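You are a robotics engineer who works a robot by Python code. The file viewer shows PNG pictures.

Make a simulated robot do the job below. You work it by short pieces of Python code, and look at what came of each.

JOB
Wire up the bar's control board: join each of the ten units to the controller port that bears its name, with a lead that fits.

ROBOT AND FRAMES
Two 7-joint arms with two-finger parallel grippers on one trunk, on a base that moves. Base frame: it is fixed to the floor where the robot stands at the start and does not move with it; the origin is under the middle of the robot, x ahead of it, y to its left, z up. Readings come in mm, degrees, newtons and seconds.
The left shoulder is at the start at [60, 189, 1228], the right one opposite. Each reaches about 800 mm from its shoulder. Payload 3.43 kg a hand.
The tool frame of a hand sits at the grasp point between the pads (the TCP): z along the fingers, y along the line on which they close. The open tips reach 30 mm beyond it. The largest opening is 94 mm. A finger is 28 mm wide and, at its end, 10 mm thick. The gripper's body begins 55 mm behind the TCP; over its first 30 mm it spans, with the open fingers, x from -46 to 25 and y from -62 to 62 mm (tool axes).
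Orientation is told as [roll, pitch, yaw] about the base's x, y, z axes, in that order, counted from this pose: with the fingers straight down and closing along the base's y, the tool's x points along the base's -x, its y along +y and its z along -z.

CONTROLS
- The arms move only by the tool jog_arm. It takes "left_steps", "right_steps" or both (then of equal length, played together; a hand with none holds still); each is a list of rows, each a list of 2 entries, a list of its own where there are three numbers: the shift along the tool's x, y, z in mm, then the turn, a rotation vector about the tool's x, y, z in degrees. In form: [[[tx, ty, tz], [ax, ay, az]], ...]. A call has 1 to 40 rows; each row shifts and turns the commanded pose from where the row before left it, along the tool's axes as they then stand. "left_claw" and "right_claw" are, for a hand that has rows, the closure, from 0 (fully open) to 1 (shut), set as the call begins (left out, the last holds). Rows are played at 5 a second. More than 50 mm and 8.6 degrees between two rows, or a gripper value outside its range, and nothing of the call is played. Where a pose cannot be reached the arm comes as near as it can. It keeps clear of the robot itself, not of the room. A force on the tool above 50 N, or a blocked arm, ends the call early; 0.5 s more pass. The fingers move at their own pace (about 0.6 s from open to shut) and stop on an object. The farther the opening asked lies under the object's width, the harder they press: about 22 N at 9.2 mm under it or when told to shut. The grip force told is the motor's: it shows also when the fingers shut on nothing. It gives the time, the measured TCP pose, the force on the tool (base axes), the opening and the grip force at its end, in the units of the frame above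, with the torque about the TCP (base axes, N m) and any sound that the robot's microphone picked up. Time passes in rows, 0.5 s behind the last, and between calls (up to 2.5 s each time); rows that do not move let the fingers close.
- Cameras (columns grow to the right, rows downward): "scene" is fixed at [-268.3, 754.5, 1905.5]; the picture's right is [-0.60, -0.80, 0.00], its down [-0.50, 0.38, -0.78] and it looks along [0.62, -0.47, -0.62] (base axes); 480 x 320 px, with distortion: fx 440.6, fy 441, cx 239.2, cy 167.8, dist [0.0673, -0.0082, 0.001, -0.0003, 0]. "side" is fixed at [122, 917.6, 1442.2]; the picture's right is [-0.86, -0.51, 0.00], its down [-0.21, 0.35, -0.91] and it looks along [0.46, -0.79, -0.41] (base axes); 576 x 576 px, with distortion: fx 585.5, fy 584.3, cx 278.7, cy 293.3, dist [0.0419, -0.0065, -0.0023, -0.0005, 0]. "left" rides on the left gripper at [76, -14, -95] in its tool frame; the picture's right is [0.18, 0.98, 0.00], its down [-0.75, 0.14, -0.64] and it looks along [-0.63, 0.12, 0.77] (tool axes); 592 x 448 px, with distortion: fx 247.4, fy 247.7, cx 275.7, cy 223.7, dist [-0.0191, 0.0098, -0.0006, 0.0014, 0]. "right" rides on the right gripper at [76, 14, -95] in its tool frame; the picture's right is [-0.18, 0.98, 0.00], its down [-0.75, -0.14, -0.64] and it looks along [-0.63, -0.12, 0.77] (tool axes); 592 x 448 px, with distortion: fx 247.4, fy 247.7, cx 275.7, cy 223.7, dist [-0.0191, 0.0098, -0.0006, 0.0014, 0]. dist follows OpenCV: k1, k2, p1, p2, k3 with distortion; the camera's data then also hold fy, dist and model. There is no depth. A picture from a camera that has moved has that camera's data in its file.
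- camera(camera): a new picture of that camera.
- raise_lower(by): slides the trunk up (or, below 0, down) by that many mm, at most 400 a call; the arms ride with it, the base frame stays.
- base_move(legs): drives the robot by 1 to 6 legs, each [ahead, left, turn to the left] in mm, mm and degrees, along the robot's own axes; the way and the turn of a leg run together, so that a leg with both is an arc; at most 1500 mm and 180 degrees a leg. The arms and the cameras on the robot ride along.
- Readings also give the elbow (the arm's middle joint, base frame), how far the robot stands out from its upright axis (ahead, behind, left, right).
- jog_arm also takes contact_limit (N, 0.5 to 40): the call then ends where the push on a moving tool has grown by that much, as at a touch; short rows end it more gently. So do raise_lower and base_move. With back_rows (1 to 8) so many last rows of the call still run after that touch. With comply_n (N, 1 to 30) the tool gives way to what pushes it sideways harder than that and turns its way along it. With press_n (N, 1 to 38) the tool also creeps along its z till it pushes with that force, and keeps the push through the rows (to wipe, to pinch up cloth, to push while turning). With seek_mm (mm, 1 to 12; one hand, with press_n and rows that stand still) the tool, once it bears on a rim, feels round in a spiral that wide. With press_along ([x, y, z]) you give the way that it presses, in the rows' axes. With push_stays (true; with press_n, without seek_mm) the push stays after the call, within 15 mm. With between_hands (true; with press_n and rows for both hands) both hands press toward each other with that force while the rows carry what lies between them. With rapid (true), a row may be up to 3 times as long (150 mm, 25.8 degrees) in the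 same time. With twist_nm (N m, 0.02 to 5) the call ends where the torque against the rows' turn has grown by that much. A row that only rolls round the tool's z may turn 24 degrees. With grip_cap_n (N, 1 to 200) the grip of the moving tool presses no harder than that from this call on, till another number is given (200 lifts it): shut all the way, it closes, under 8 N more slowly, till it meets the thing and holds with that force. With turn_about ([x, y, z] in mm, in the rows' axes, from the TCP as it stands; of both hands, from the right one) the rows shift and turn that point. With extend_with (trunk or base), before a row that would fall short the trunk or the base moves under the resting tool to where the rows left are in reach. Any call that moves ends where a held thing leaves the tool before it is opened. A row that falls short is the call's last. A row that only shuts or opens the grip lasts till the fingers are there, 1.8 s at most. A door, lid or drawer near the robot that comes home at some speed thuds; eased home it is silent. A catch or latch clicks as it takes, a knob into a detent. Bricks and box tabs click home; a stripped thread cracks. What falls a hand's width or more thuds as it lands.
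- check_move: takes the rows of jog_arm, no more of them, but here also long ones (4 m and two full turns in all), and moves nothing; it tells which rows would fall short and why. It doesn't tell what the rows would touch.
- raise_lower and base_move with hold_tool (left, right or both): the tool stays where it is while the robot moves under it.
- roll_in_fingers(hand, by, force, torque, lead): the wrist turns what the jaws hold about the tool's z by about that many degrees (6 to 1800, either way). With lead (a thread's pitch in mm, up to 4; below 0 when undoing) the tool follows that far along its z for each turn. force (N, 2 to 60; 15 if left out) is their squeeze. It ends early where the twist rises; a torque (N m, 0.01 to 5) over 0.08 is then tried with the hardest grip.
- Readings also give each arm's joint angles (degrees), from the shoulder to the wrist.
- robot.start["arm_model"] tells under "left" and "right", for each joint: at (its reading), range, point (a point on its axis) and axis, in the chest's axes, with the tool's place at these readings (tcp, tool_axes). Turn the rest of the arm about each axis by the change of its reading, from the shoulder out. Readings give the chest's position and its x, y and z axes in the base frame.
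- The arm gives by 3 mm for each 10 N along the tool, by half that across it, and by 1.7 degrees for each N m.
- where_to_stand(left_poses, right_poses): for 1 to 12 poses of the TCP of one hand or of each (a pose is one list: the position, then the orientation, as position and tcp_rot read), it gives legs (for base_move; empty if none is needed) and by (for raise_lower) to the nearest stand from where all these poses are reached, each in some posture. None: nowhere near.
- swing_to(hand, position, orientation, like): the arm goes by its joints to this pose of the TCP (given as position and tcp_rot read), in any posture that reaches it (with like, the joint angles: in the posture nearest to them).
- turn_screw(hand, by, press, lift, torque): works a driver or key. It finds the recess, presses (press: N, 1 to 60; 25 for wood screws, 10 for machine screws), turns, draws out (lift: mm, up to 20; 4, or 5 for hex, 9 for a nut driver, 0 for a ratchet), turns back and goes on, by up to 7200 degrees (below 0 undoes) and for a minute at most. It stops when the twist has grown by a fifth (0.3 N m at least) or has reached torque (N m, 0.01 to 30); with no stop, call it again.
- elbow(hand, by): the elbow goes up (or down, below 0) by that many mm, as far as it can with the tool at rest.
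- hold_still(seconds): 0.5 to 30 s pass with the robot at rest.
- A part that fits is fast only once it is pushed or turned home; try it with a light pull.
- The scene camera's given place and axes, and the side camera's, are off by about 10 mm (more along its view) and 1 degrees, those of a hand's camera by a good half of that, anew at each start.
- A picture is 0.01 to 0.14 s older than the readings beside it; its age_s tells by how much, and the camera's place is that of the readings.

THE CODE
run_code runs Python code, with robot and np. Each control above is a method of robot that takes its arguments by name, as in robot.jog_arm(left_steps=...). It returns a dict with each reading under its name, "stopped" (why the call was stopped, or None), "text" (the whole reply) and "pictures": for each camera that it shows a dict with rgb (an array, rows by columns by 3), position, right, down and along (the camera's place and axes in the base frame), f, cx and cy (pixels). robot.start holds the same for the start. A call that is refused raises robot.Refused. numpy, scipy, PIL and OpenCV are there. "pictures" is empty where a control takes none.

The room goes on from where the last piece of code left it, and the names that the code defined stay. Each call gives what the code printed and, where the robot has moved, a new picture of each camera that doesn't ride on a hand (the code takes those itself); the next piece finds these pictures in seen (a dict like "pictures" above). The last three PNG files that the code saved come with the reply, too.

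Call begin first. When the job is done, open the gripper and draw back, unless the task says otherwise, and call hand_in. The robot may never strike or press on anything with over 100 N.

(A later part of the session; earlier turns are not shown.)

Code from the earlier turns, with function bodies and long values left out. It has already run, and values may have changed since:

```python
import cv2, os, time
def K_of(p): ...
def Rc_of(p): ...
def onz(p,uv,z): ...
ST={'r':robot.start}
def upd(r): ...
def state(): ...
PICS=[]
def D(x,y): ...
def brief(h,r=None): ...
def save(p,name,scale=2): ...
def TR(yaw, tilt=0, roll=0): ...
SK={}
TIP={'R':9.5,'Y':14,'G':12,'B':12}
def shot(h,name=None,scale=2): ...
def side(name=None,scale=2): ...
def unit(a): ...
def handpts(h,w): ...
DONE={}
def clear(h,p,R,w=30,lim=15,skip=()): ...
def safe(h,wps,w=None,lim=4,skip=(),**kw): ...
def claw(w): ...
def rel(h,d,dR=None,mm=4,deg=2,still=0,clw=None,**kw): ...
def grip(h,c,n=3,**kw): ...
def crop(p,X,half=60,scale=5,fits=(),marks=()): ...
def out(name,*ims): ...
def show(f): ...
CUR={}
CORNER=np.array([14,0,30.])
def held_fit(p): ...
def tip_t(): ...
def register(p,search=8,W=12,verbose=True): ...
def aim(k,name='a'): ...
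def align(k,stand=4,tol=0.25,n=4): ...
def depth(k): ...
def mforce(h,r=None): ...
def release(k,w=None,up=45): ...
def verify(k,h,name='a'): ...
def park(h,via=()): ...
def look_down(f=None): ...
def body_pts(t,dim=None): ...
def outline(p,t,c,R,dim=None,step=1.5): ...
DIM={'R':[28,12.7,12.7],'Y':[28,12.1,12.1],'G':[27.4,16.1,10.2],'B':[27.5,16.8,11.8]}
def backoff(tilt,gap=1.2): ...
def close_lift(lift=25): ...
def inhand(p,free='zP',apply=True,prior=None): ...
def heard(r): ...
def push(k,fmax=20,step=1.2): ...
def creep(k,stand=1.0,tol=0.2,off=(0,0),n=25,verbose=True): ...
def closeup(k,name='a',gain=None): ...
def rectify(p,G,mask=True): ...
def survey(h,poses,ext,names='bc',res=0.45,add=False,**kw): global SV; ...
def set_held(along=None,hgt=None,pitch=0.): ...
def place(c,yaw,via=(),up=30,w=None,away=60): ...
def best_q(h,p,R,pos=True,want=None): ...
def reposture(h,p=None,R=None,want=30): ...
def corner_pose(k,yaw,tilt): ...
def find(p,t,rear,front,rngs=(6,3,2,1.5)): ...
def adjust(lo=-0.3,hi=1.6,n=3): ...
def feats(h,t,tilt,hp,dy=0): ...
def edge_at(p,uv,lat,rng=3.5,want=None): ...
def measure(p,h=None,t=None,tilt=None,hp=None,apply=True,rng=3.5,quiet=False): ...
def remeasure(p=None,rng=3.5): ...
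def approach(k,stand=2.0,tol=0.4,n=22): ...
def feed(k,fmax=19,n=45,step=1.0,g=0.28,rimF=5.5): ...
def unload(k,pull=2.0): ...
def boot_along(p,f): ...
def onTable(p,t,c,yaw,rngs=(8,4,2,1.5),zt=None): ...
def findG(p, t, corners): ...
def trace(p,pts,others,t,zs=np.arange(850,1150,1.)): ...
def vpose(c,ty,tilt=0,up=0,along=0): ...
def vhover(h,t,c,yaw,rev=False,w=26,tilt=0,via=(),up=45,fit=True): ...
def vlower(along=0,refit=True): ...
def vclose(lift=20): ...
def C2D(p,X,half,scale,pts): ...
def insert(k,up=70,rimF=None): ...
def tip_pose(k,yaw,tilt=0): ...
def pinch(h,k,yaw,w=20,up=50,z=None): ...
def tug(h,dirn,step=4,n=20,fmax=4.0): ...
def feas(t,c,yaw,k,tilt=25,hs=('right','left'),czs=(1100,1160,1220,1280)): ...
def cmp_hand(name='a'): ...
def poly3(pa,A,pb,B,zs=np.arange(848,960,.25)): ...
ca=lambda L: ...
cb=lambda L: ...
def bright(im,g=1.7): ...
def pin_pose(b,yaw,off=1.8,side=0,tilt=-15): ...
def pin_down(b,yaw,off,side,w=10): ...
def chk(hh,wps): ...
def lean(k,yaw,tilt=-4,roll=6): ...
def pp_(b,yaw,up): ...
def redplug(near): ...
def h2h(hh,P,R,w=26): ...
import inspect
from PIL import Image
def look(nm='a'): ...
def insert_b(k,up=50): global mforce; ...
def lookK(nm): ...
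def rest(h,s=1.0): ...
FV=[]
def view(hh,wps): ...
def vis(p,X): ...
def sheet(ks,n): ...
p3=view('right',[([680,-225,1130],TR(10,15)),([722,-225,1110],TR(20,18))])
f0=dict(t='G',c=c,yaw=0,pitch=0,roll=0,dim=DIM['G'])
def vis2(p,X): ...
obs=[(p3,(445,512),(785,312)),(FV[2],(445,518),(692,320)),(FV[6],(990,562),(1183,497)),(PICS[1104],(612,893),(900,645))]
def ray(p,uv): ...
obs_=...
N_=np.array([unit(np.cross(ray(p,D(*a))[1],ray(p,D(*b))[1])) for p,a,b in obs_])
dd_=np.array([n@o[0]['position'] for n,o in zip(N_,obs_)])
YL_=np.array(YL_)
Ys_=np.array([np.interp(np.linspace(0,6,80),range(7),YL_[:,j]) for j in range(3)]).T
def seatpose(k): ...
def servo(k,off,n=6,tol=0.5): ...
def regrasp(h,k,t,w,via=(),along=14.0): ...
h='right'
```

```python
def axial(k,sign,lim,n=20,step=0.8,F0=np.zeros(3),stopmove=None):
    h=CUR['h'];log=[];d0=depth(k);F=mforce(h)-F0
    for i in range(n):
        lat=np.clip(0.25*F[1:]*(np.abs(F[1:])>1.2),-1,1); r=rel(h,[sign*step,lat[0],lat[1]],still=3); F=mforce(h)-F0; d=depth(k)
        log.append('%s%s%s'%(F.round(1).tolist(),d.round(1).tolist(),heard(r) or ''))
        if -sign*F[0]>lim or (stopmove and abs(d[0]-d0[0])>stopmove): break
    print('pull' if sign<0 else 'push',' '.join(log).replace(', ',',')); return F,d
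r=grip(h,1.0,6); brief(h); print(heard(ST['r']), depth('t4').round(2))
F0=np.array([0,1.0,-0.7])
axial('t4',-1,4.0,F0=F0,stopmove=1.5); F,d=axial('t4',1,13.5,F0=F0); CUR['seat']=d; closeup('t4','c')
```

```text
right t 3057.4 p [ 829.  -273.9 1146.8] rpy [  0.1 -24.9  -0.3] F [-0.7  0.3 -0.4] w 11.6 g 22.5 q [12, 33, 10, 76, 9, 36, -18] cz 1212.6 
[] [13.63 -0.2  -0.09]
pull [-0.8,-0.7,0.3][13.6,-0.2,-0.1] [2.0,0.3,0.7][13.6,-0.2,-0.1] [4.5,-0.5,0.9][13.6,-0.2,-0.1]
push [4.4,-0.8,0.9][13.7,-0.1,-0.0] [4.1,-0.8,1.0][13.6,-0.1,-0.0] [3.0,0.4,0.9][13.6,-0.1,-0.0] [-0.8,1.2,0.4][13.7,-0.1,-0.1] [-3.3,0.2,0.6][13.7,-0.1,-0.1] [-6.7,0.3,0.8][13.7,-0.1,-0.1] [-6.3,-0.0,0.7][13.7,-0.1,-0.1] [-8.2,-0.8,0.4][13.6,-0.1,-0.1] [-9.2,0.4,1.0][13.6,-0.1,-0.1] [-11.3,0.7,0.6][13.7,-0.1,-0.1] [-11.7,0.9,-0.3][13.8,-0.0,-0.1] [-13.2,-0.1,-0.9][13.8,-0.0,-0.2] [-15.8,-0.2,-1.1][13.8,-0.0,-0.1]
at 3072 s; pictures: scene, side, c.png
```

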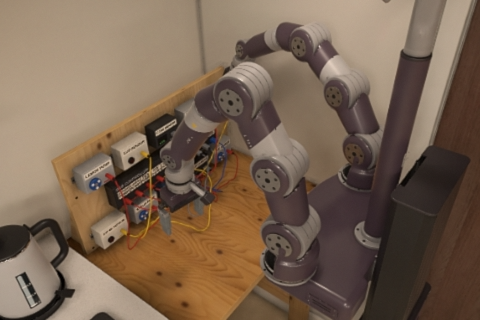

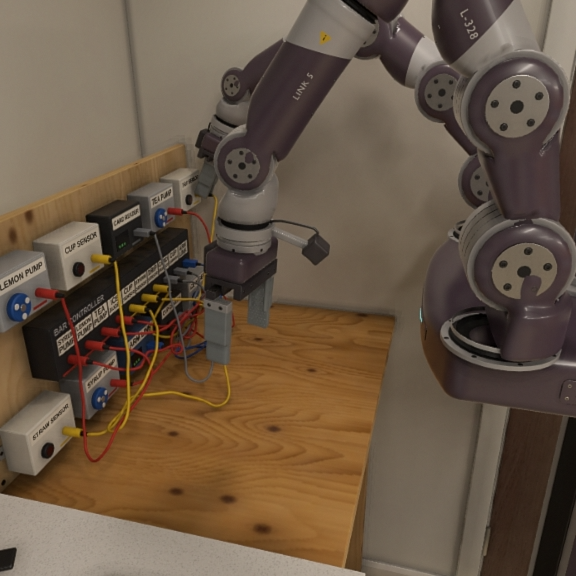

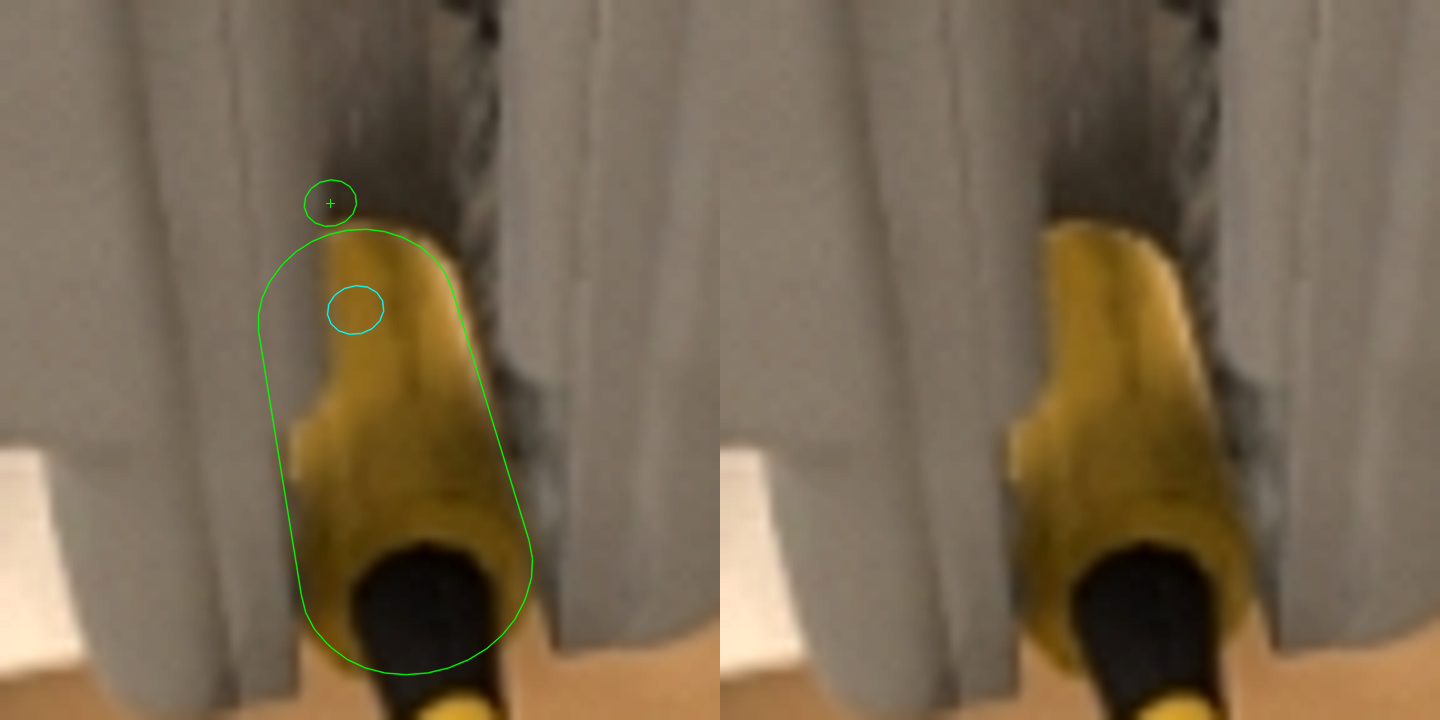

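```python
axial('t4',-1,-1.5,F0=F0,step=1.2); release('t4',up=50)
regrasp(h,'t3','R',22,via=[([770,-200,1205],TR(0,25))],along=13.5)
```

```text
pull [-13.3,-0.9,0.4][13.8,-0.1,-0.1] [-10.7,-0.7,0.4][13.8,-0.0,-0.1] [-8.3,-0.8,0.7][13.8,-0.0,-0.0] [-6.8,0.1,1.0][13.7,-0.1,-0.0] [-4.1,-0.5,0.8][13.7,-0.1,-0.0] [-2.0,1.0,0.9][13.7,-0.0,-0.0] [0.5,-0.0,0.4][13.7,-0.0,0.0]
right t 3080.1 p [ 828.6 -275.5 1149.3] rpy [ -0.2 -25.2  -0.1] F [ 0.2 -0.1 -0.1] w 22.0 g 0.1 q [12, 33, 10, 76, 9, 36, -18] cz 1212.9 
right t 3084.6 p [ 788.4 -273.5 1195.7] rpy [ -0.2 -25.2  -0.1] F [-0.1 -0.2  0.2] w 22.0 g 0.0 q [13, 23, 10, 84, 9, 39, -19] cz 1212.9 
register n 65 med 0.10 dtcp [0.82 0.16 0.02] drot [-0.06  0.1  -0.04]
seat gap -0.9
servo t3 1 [0.4 0.3 0.1] [-0.1  0.3  0.1]
servo t3 5 [-0.3  0.5  0.1] [-0.   0.1  0.2]
servo t3 5 [0.  0.4 0.1] [ 0.2 -0.1  0.5]
right t 3103.3 p [ 829.9 -143.1 1147.5] rpy [  0.1 -24.9  -0.4] F [-0.9  0.2 -0.7] w 22.0 g 0.1 q [-4, 31, 12, 78, -3, 34, 6] cz 1212.9
at 3103 s; pictures: scene, side, a.png, b.png, c.png
```

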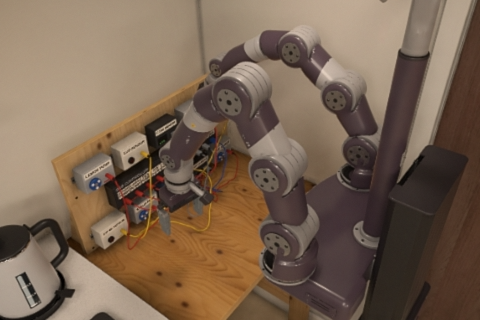

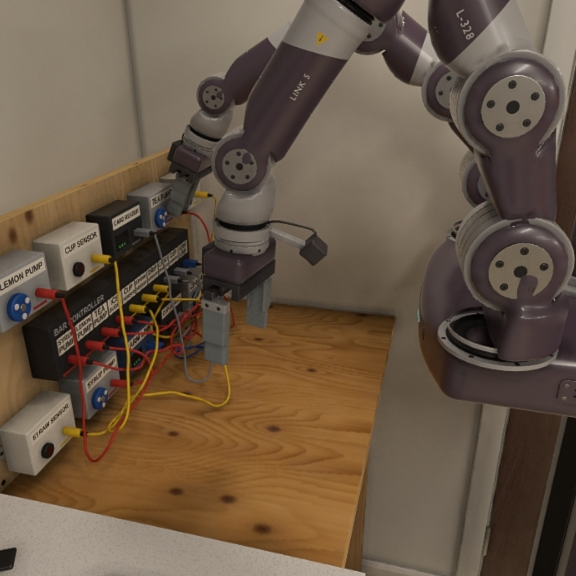

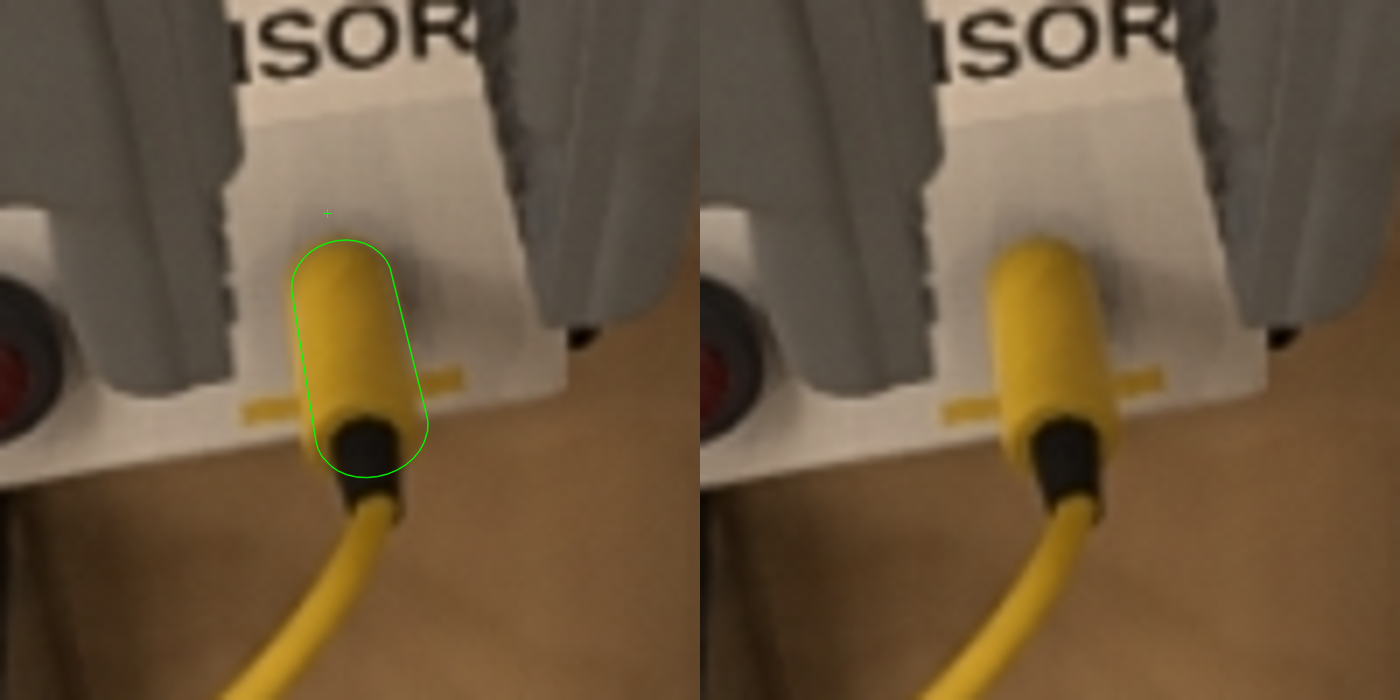

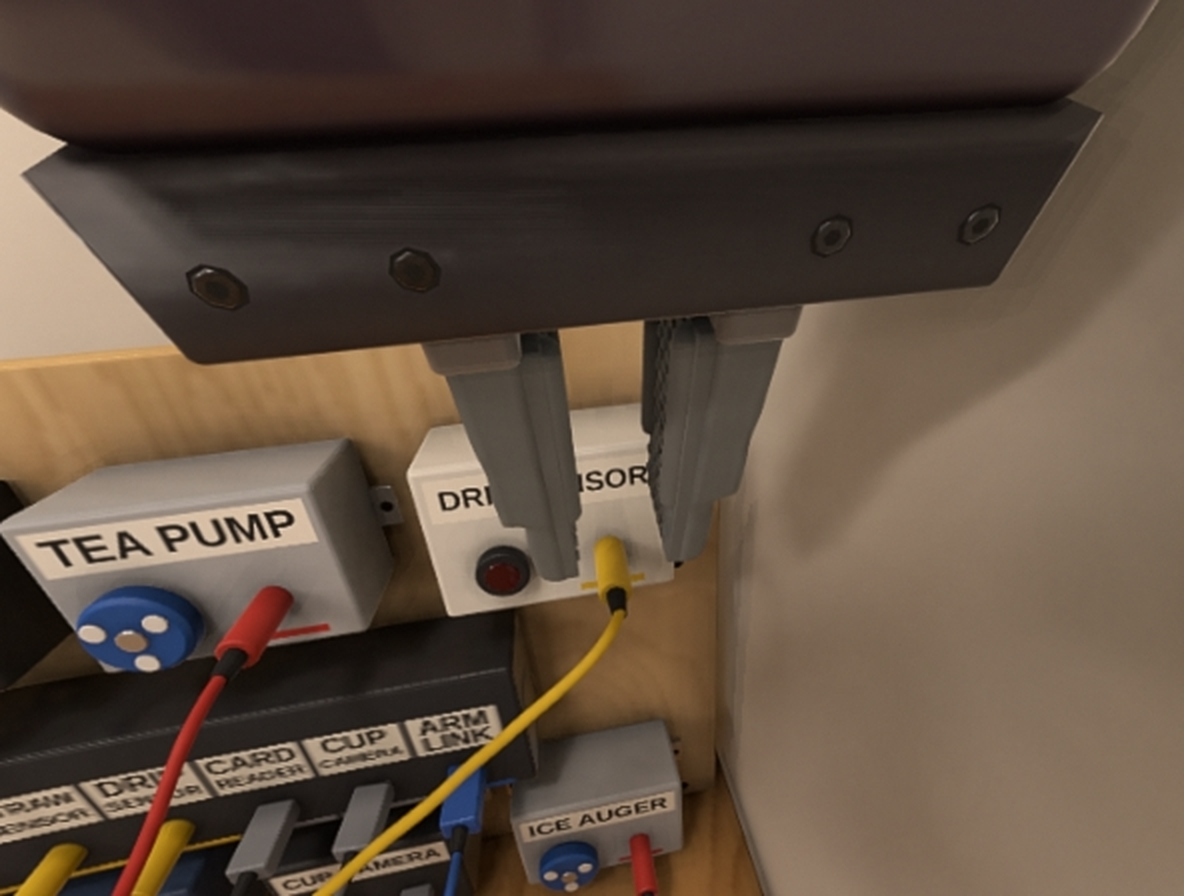

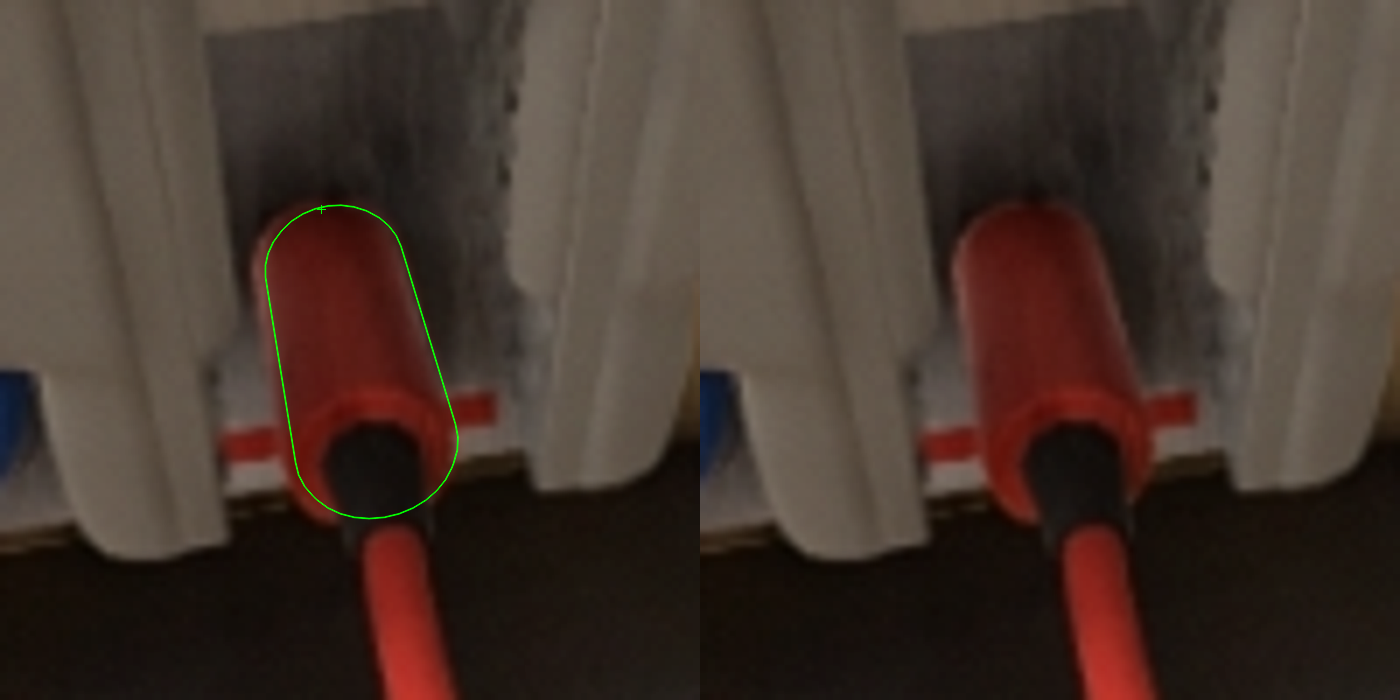

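```python
grip(h,1.0,6); brief(h); print(depth('t3').round(2)); CUR['ref']=CUR['pic']
F,d=axial('t3',-1,13.0,n=24,step=1.0,stopmove=13); brief(h); cmp_hand()
```

```text
right t 3104.9 p [ 829.7 -143.  1147.5] rpy [  0.1 -24.9  -0.4] F [0.8 0.1 0.4] w 12.2 g 21.8 q [-4, 31, 12, 78, -3, 34, 6] cz 1212.9 
[ 9.21 -0.26 -0.13]
pull [0.3,-0.9,0.0][9.2,-0.2,-0.1] [3.6,-1.0,0.4][9.2,-0.2,-0.1] [4.3,-1.0,0.1][9.2,-0.2,-0.1] [7.1,-1.5,0.3][9.2,-0.1,-0.1] [8.8,-0.6,-0.2][9.0,-0.0,-0.1] [9.0,-0.7,-0.0][7.2,-0.0,-0.1] [8.7,0.3,-0.2][6.0,-0.0,-0.1] [0.9,-0.1,0.8][0.7,-0.0,-0.2]['heard: pop'] [0.1,-0.5,0.5][0.6,-0.0,-0.2] [-0.3,0.2,0.4][-0.5,-0.1,-0.2] [-0.2,-0.4,0.6][-1.4,-0.2,-0.3] [0.3,0.3,-0.2][-2.6,-0.2,-0.2] [-0.2,0.0,-0.1][-3.8,-0.1,-0.2]
right t 3116.6 p [ 816.3 -141.6 1146.4] rpy [  0.1 -24.7  -0.3] F [ 0.5 -0.8  0.2] w 12.2 g 21.9 q [-4, 28, 13, 82, -3, 33, 6] cz 1211.1
at 3117 s; pictures: scene, side, a.png
```

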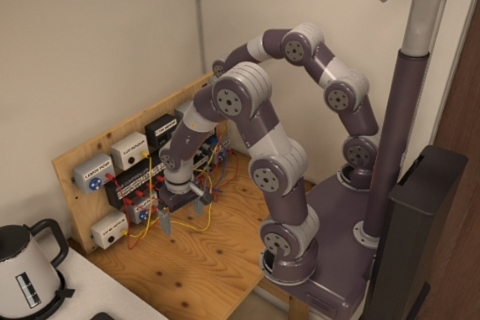

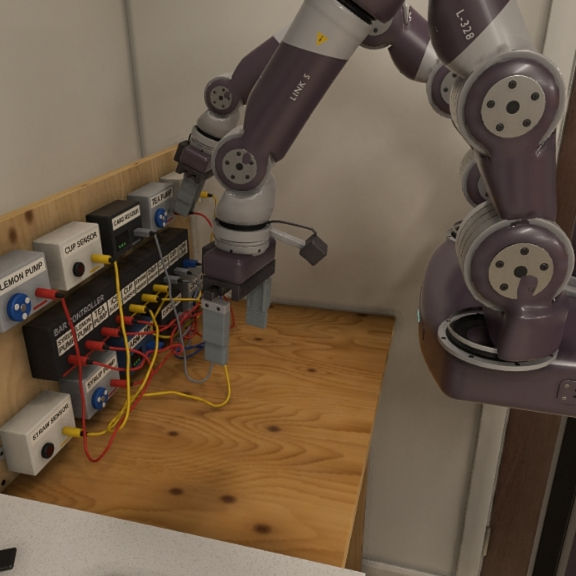

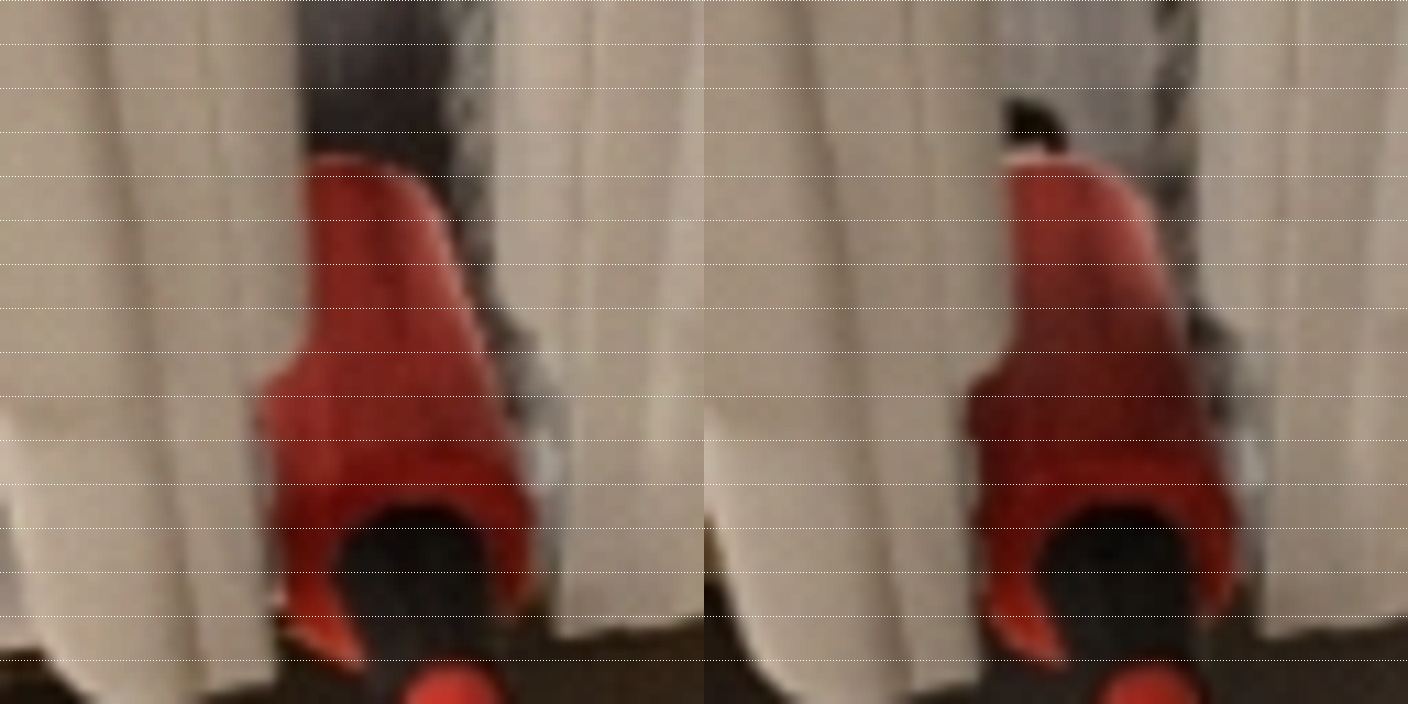

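```python
del DONE['t3']
safe(h,[([770,-143,1146],TR(0,25)),([720,-150,1135],TR(-22,25)),([650,-165,1090],TR(-60,25))],contact_limit=2.5,mm=15)
r=upd(robot.raise_lower(by=-55)); brief(h); brief('left')
p=place([615,-185],-112,via=[([612,-172,985],TR(-100,25))],up=15,w=22,away=70)
f=onTable(p,'R',[615,-185],-112); print(show(f)); out('a',crop(p,[615,-185,856],70,5,[f]))
```

```text
right t 3124.3 p [ 654.1 -167.1 1088.3] rpy [  0.4 -25.3 -60. ] F [ 0.1  0.4 -0.2] w 12.2 g 22.3 q [-14, 5, 37, 101, -42, 37, 108] cz 1215.3 
right t 3125.6 p [ 652.2 -167.8 1034.5] rpy [  0.4 -25.3 -59.9] F [-0.8 -0.1  0.3] w 12.2 g 22.1 q [-14, 5, 37, 101, -42, 37, 108] cz 1161.1 
left t 3125.6 p [ 588.2  232.3 1046.4] rpy [-0.1 -4.9 -9.8] F [0.7 0.4 0.3] w 94.0 g 0.1 q [6, 11, 6, 129, 3, 29, -18] cz 1161.1 
right t 3134.6 p [ 619.2 -169.9  883. ] rpy [  -0.3  -24.9 -112. ] F [-0.   0.6  0.4] w 12.2 g 21.8 q [-12, 30, 45, 82, -31, 42, 151] cz 1160.5 STOP: stopped in row 9 (right hand): the force on the tool changed by as much as was asked; the commanded pose now lies on the row's line, as far along as the tool got
c [ 613.9 -185.5  856.2] yaw -112.2 pitch 0.0 rms 0.46 n [(1189, 0.73)]
at 3140 s; pictures: scene, side, b.png, a.png
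```

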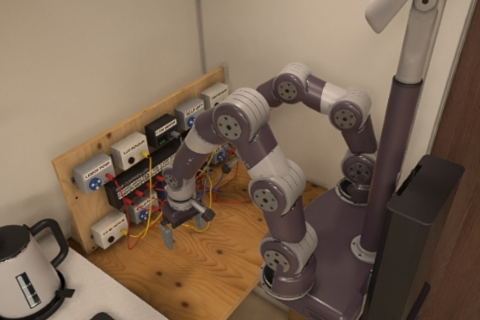

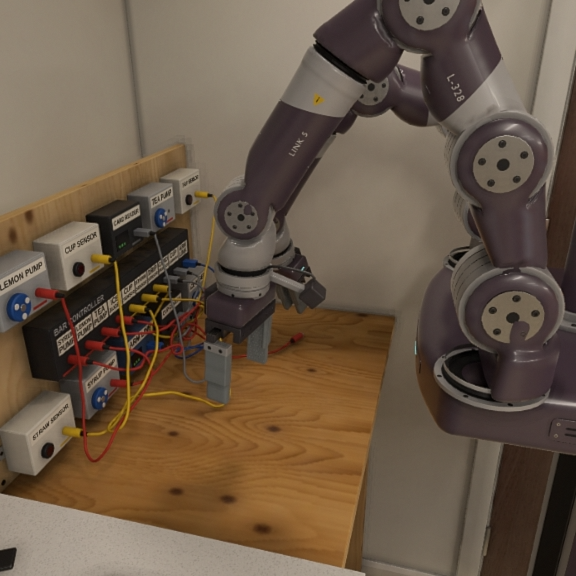

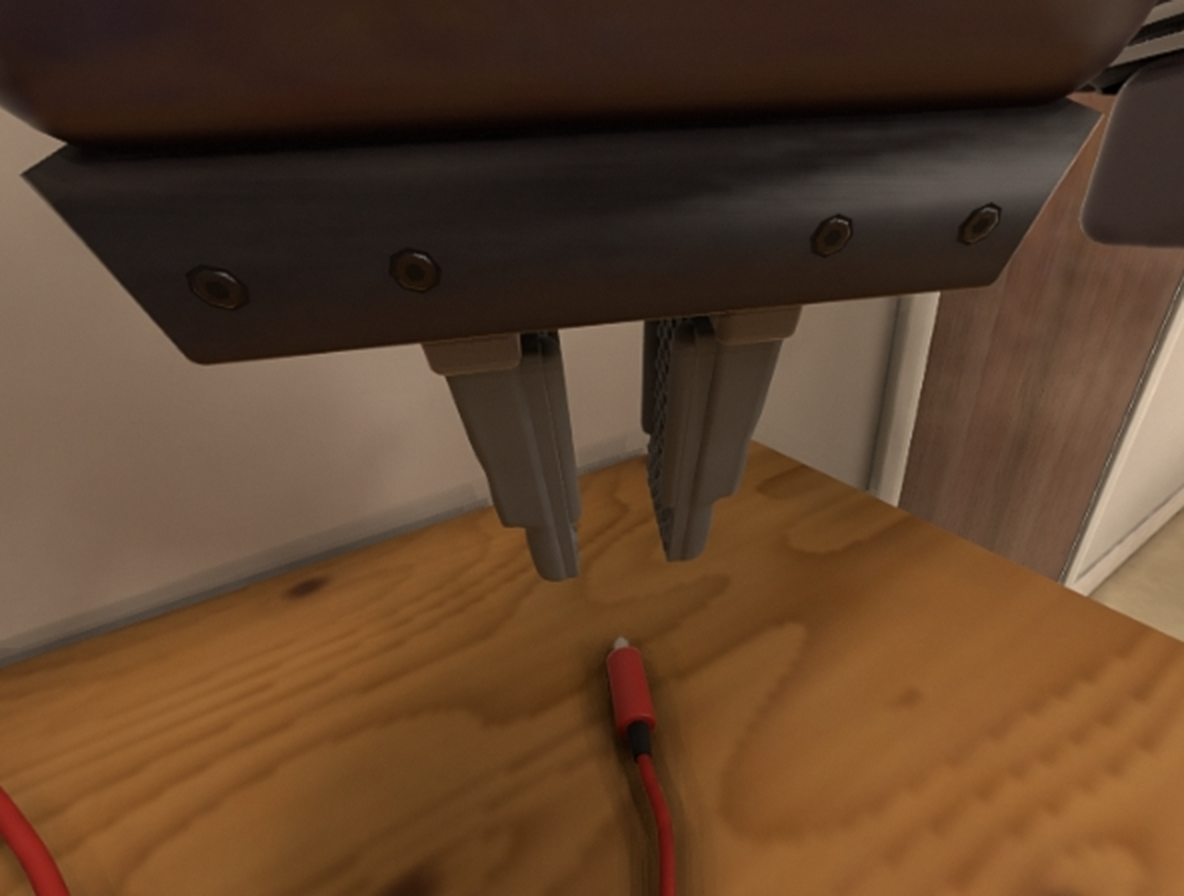

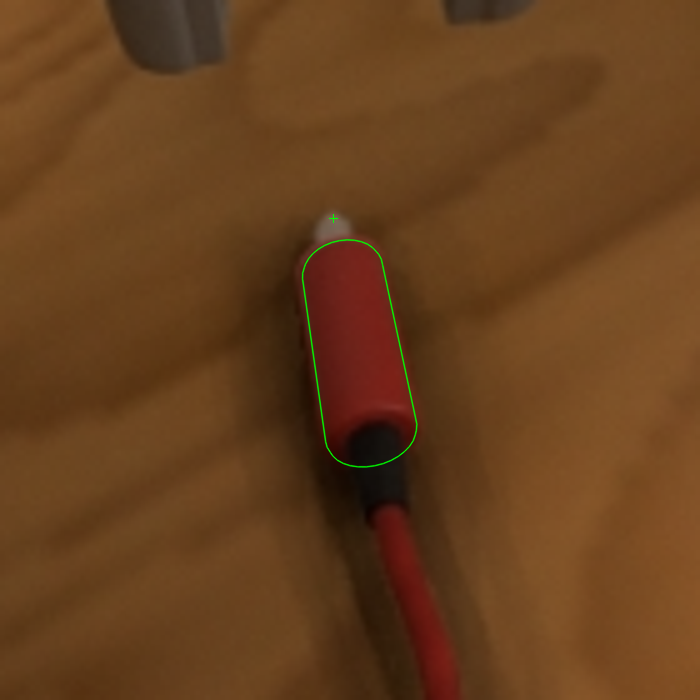

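```python
fT=f
CUR.update(h=h,t='G',tilt=25,name=DONE['c8'],gap=1.2,e=np.array([14.,0,0])); set_held(14.0,5.7,0)
P8,R8=seatpose('c8'); print(P8.round(1))
safe(h,[([612,-172,1010],TR(-100,25)),([660,-160,1090],TR(-50,25)),([730,-146,1125],TR(-5,25)),([805,-146,1115],R8),(P8+[-6,0,55],R8)],claw=claw(25),contact_limit=3,mm=20,skip=('plugc8',)); state()
p=shot(h,'b'); register(p); c=SK['c8']-[13.8,0,0]; out('a',bright(crop(p,c,45,8,[f0]),1.5),bright(crop(p,c,45,8),1.5))
pl=side(); Image.fromarray(pl['rgb'][180:380,100:300]).resize((1000,1000),Image.LANCZOS).save('c.png')
```

```text
[ 829.5 -146.2 1023.4]
right t 3154.1 p [ 823.6 -146.4 1077.4] rpy [ -0.1 -25.2  -0.1] F [-0.2 -0.6 -0.2] w 24.9 g 0.1 q [-3, 28, 18, 78, -3, 30, 6] cz 1160.5 
register n 83 med 0.07 dtcp [ 0.46 -0.25  0.59] drot [ 0.11 -0.02  0.02]
at 3155 s; pictures: scene, side, b.png, a.png, c.png
```

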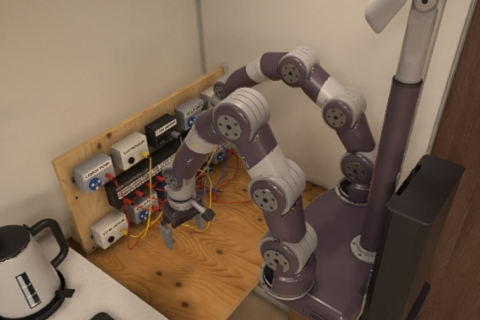

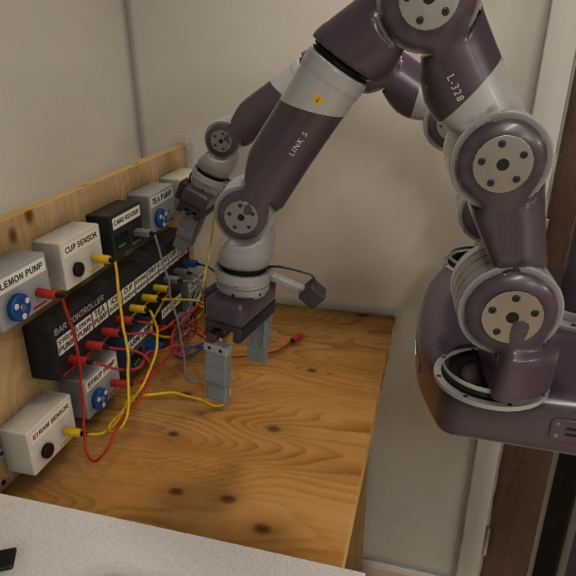

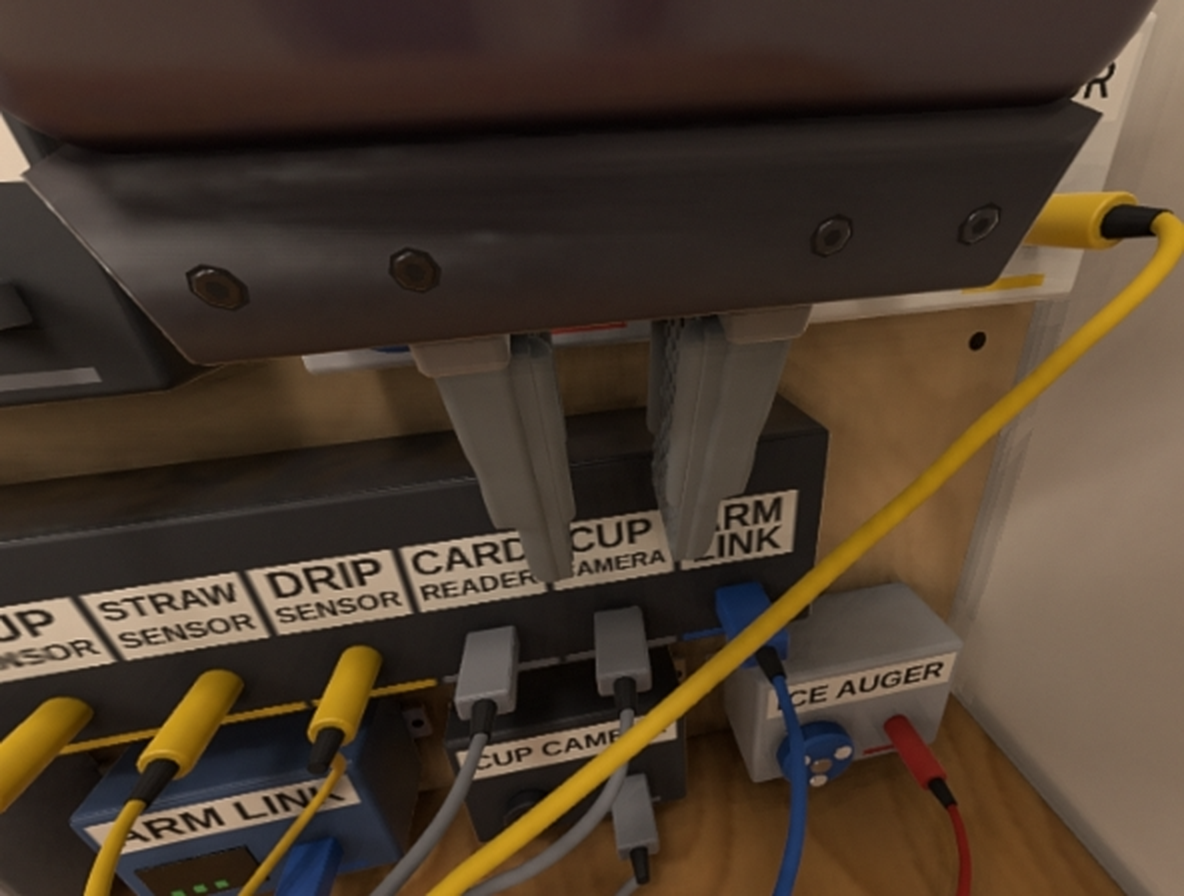

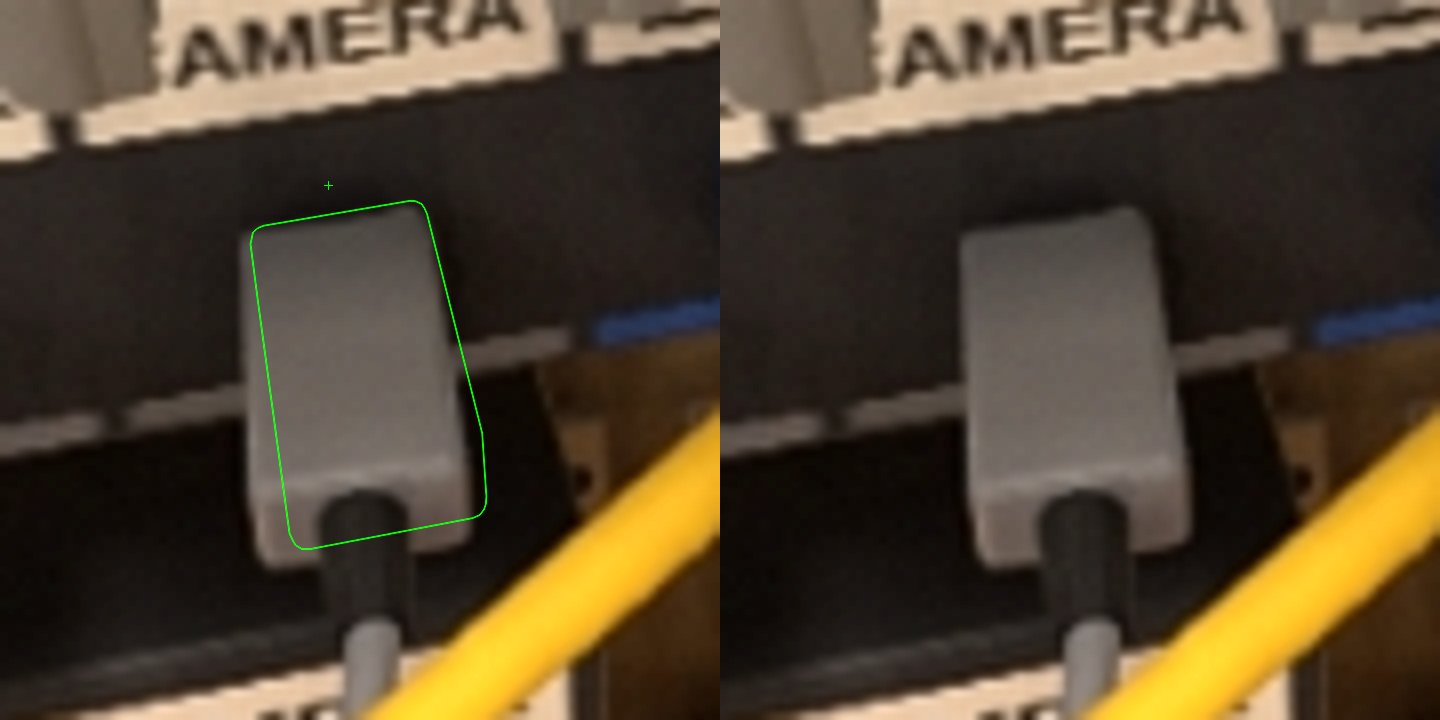

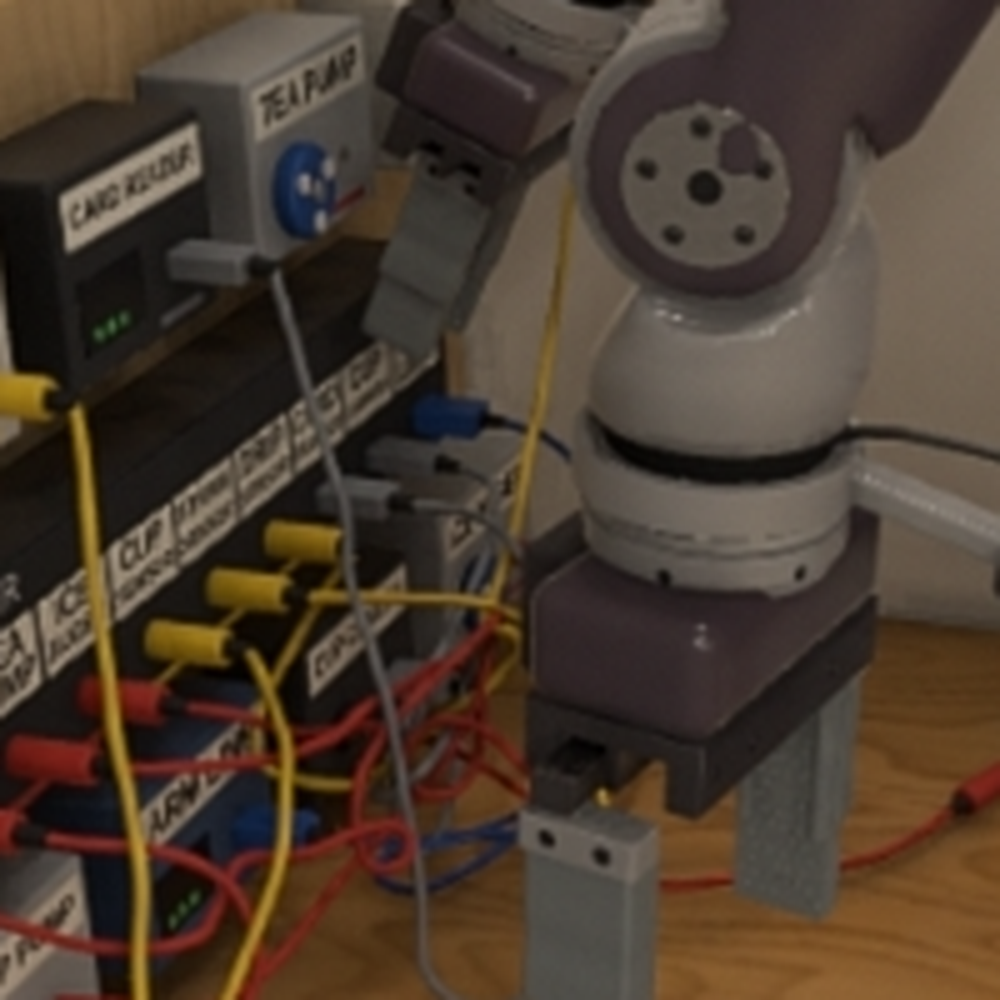

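```python
rel(h,[1,0,-34],mm=5,contact_limit=2.5); print(mforce(h).round(1))
servo('c8',np.array([-3.5,0.8,12.])); servo('c8',np.array([-2,0.8,-0.7])); servo('c8',np.array([-0.8,0.8,-0.7])); brief(h)
p=CUR['pic']; out('c',bright(crop(p,c,50,7,[f0]),1.5),bright(crop(p,c,50,7),1.5)); save(p,'b')
```

```text
[-0.7  1.2  1.1]
servo c8 5 [-0.3  0.9  0.3] [-0.3  0.1 -0. ]
servo c8 4 [0.2 0.2 0.2] [-0.3 -0.   0.1]
servo c8 1 [ 0.3 -0.   0.2] [-0.1  0.1 -0.1]
right t 3165.5 p [ 829.3 -144.8 1023.4] rpy [ -0.2 -25.2  -0.1] F [ 0.5  0.7 -0.1] w 24.9 g 0.0 q [-4, 33, 21, 77, -4, 24, 7] cz 1160.5
at 3166 s; pictures: scene, side, c.png, b.png
```

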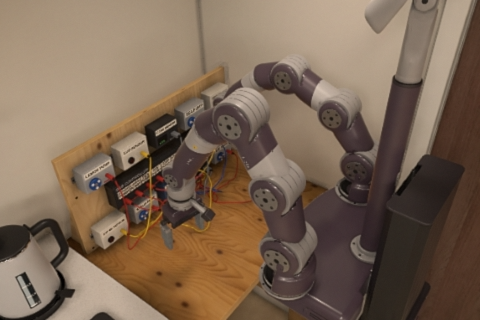

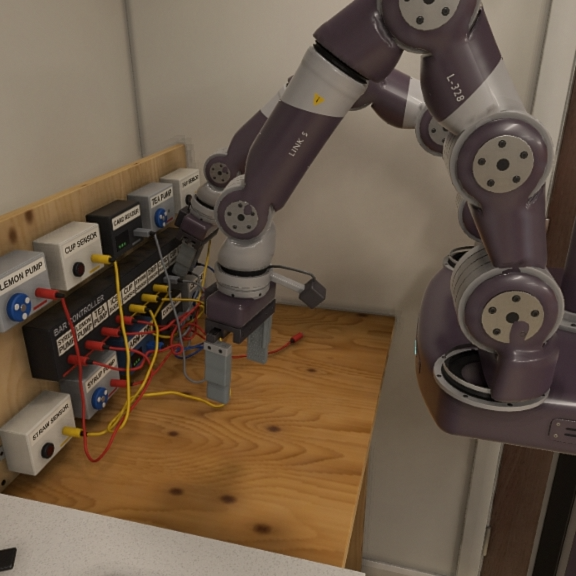

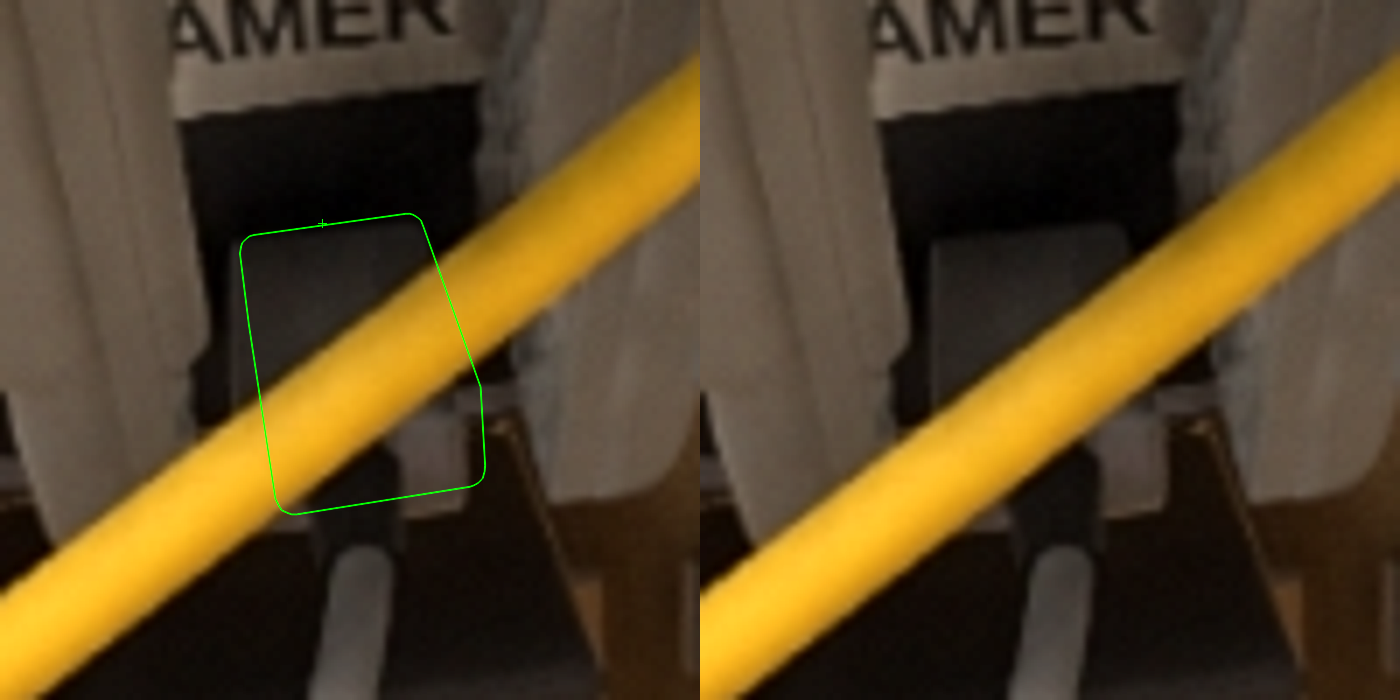

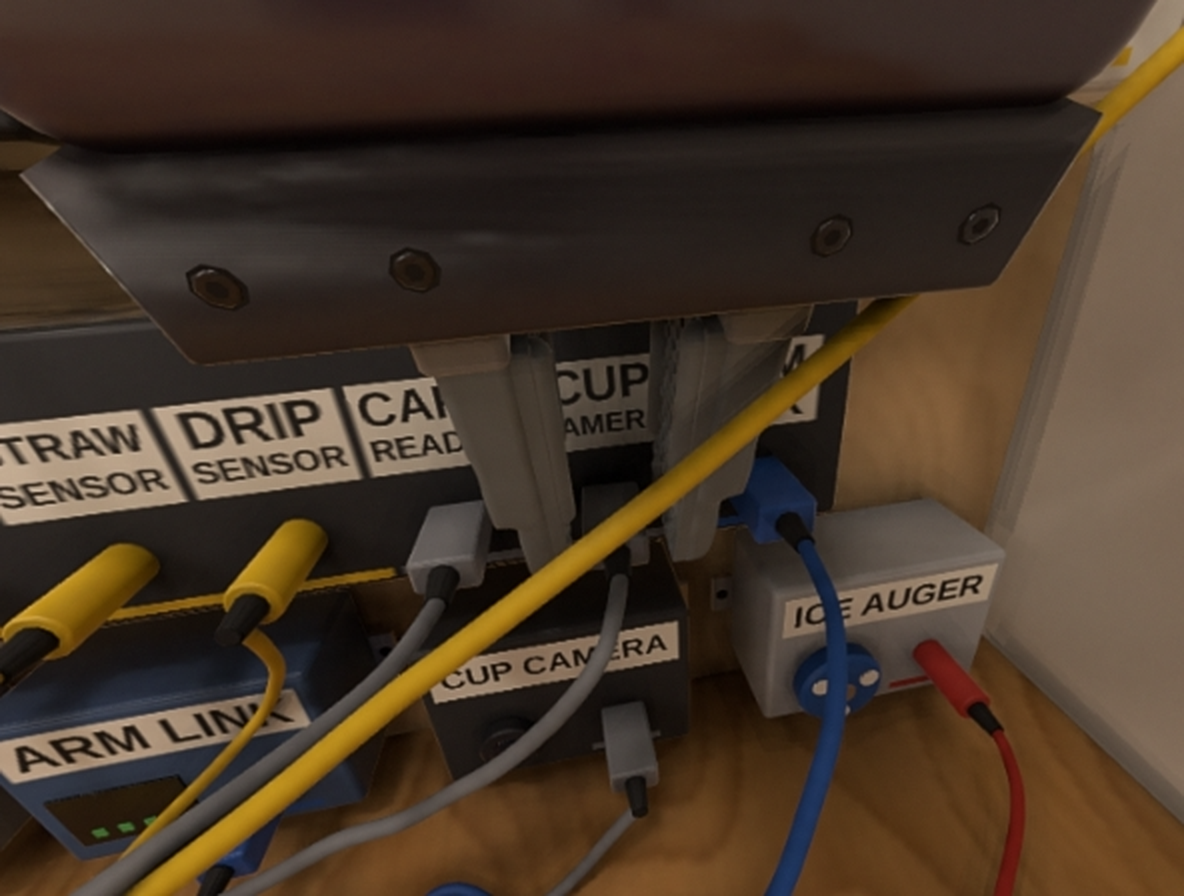

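```python
grip(h,1.0,6); brief(h); print(heard(ST['r']),depth('c8').round(2),mforce(h).round(1))
axial('c8',-1,3.0,stopmove=1.2,n=8)
axial('c8',1,2.0,n=8)
for i in range(5):
    d=depth('c8'); F=mforce(h); print(d.round(2),F.round(1))
    if np.abs(d[1:]).max()<0.25 or np.abs(F[1:]).max()>4: break
    rel(h,[0,-0.8*d[1],-0.8*d[2]],still=3)
F,d=axial('c8',1,14.0); CUR['seat']=d
p=CUR['pic']; out('c',bright(crop(p,c,50,7,[f0]),1.8),bright(crop(p,c,50,7),1.8))
```

```text
right t 3167.1 p [ 829.1 -144.9 1023.4] rpy [  0.  -25.4  -0.3] F [-0.6 -1.2 -0.4] w 16.1 g 22.1 q [-4, 33, 21, 77, -4, 24, 7] cz 1160.5 
[] [ 6.89  0.57 -0.91] [ 0.2 -1.  -0. ]
pull [0.0,-1.1,0.2][6.9,0.6,-0.9] [0.3,-1.2,-0.1][6.9,0.6,-0.9] [3.3,-1.6,0.5][6.9,0.6,-0.9]
push [2.7,0.2,0.2][6.9,0.6,-0.9] [1.4,-0.8,-0.2][6.9,0.6,-0.9] [1.4,-0.4,0.4][6.9,0.6,-0.9] [-1.8,0.1,0.2][6.9,0.6,-0.9] [-3.9,0.9,-0.0][6.9,0.5,-0.9]
[ 6.87  0.54 -0.94] [-3.9  0.9 -0. ]
[ 6.9   0.56 -0.92] [-4.4  1.5 -0.3]
[ 6.89  0.54 -0.9 ] [-3.   3.8 -1.9]
[ 6.89  0.52 -0.89] [-3.   4.  -1.7]
push [-4.7,3.0,-2.0][6.9,0.5,-0.9] [-7.5,-0.4,-0.1][6.9,0.5,-0.9] [-8.9,0.0,0.2][7.0,0.5,-0.9] [-9.6,-0.4,-0.1][7.4,0.5,-0.9] [-11.5,-1.8,0.1][7.4,0.5,-0.9] [-12.5,-0.2,-0.3][7.4,0.5,-0.9] [-13.8,1.0,-0.2][7.5,0.5,-0.9] [-15.5,0.2,0.0][7.5,0.5,-0.9]
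at 3184 s; pictures: scene, side, c.png
```

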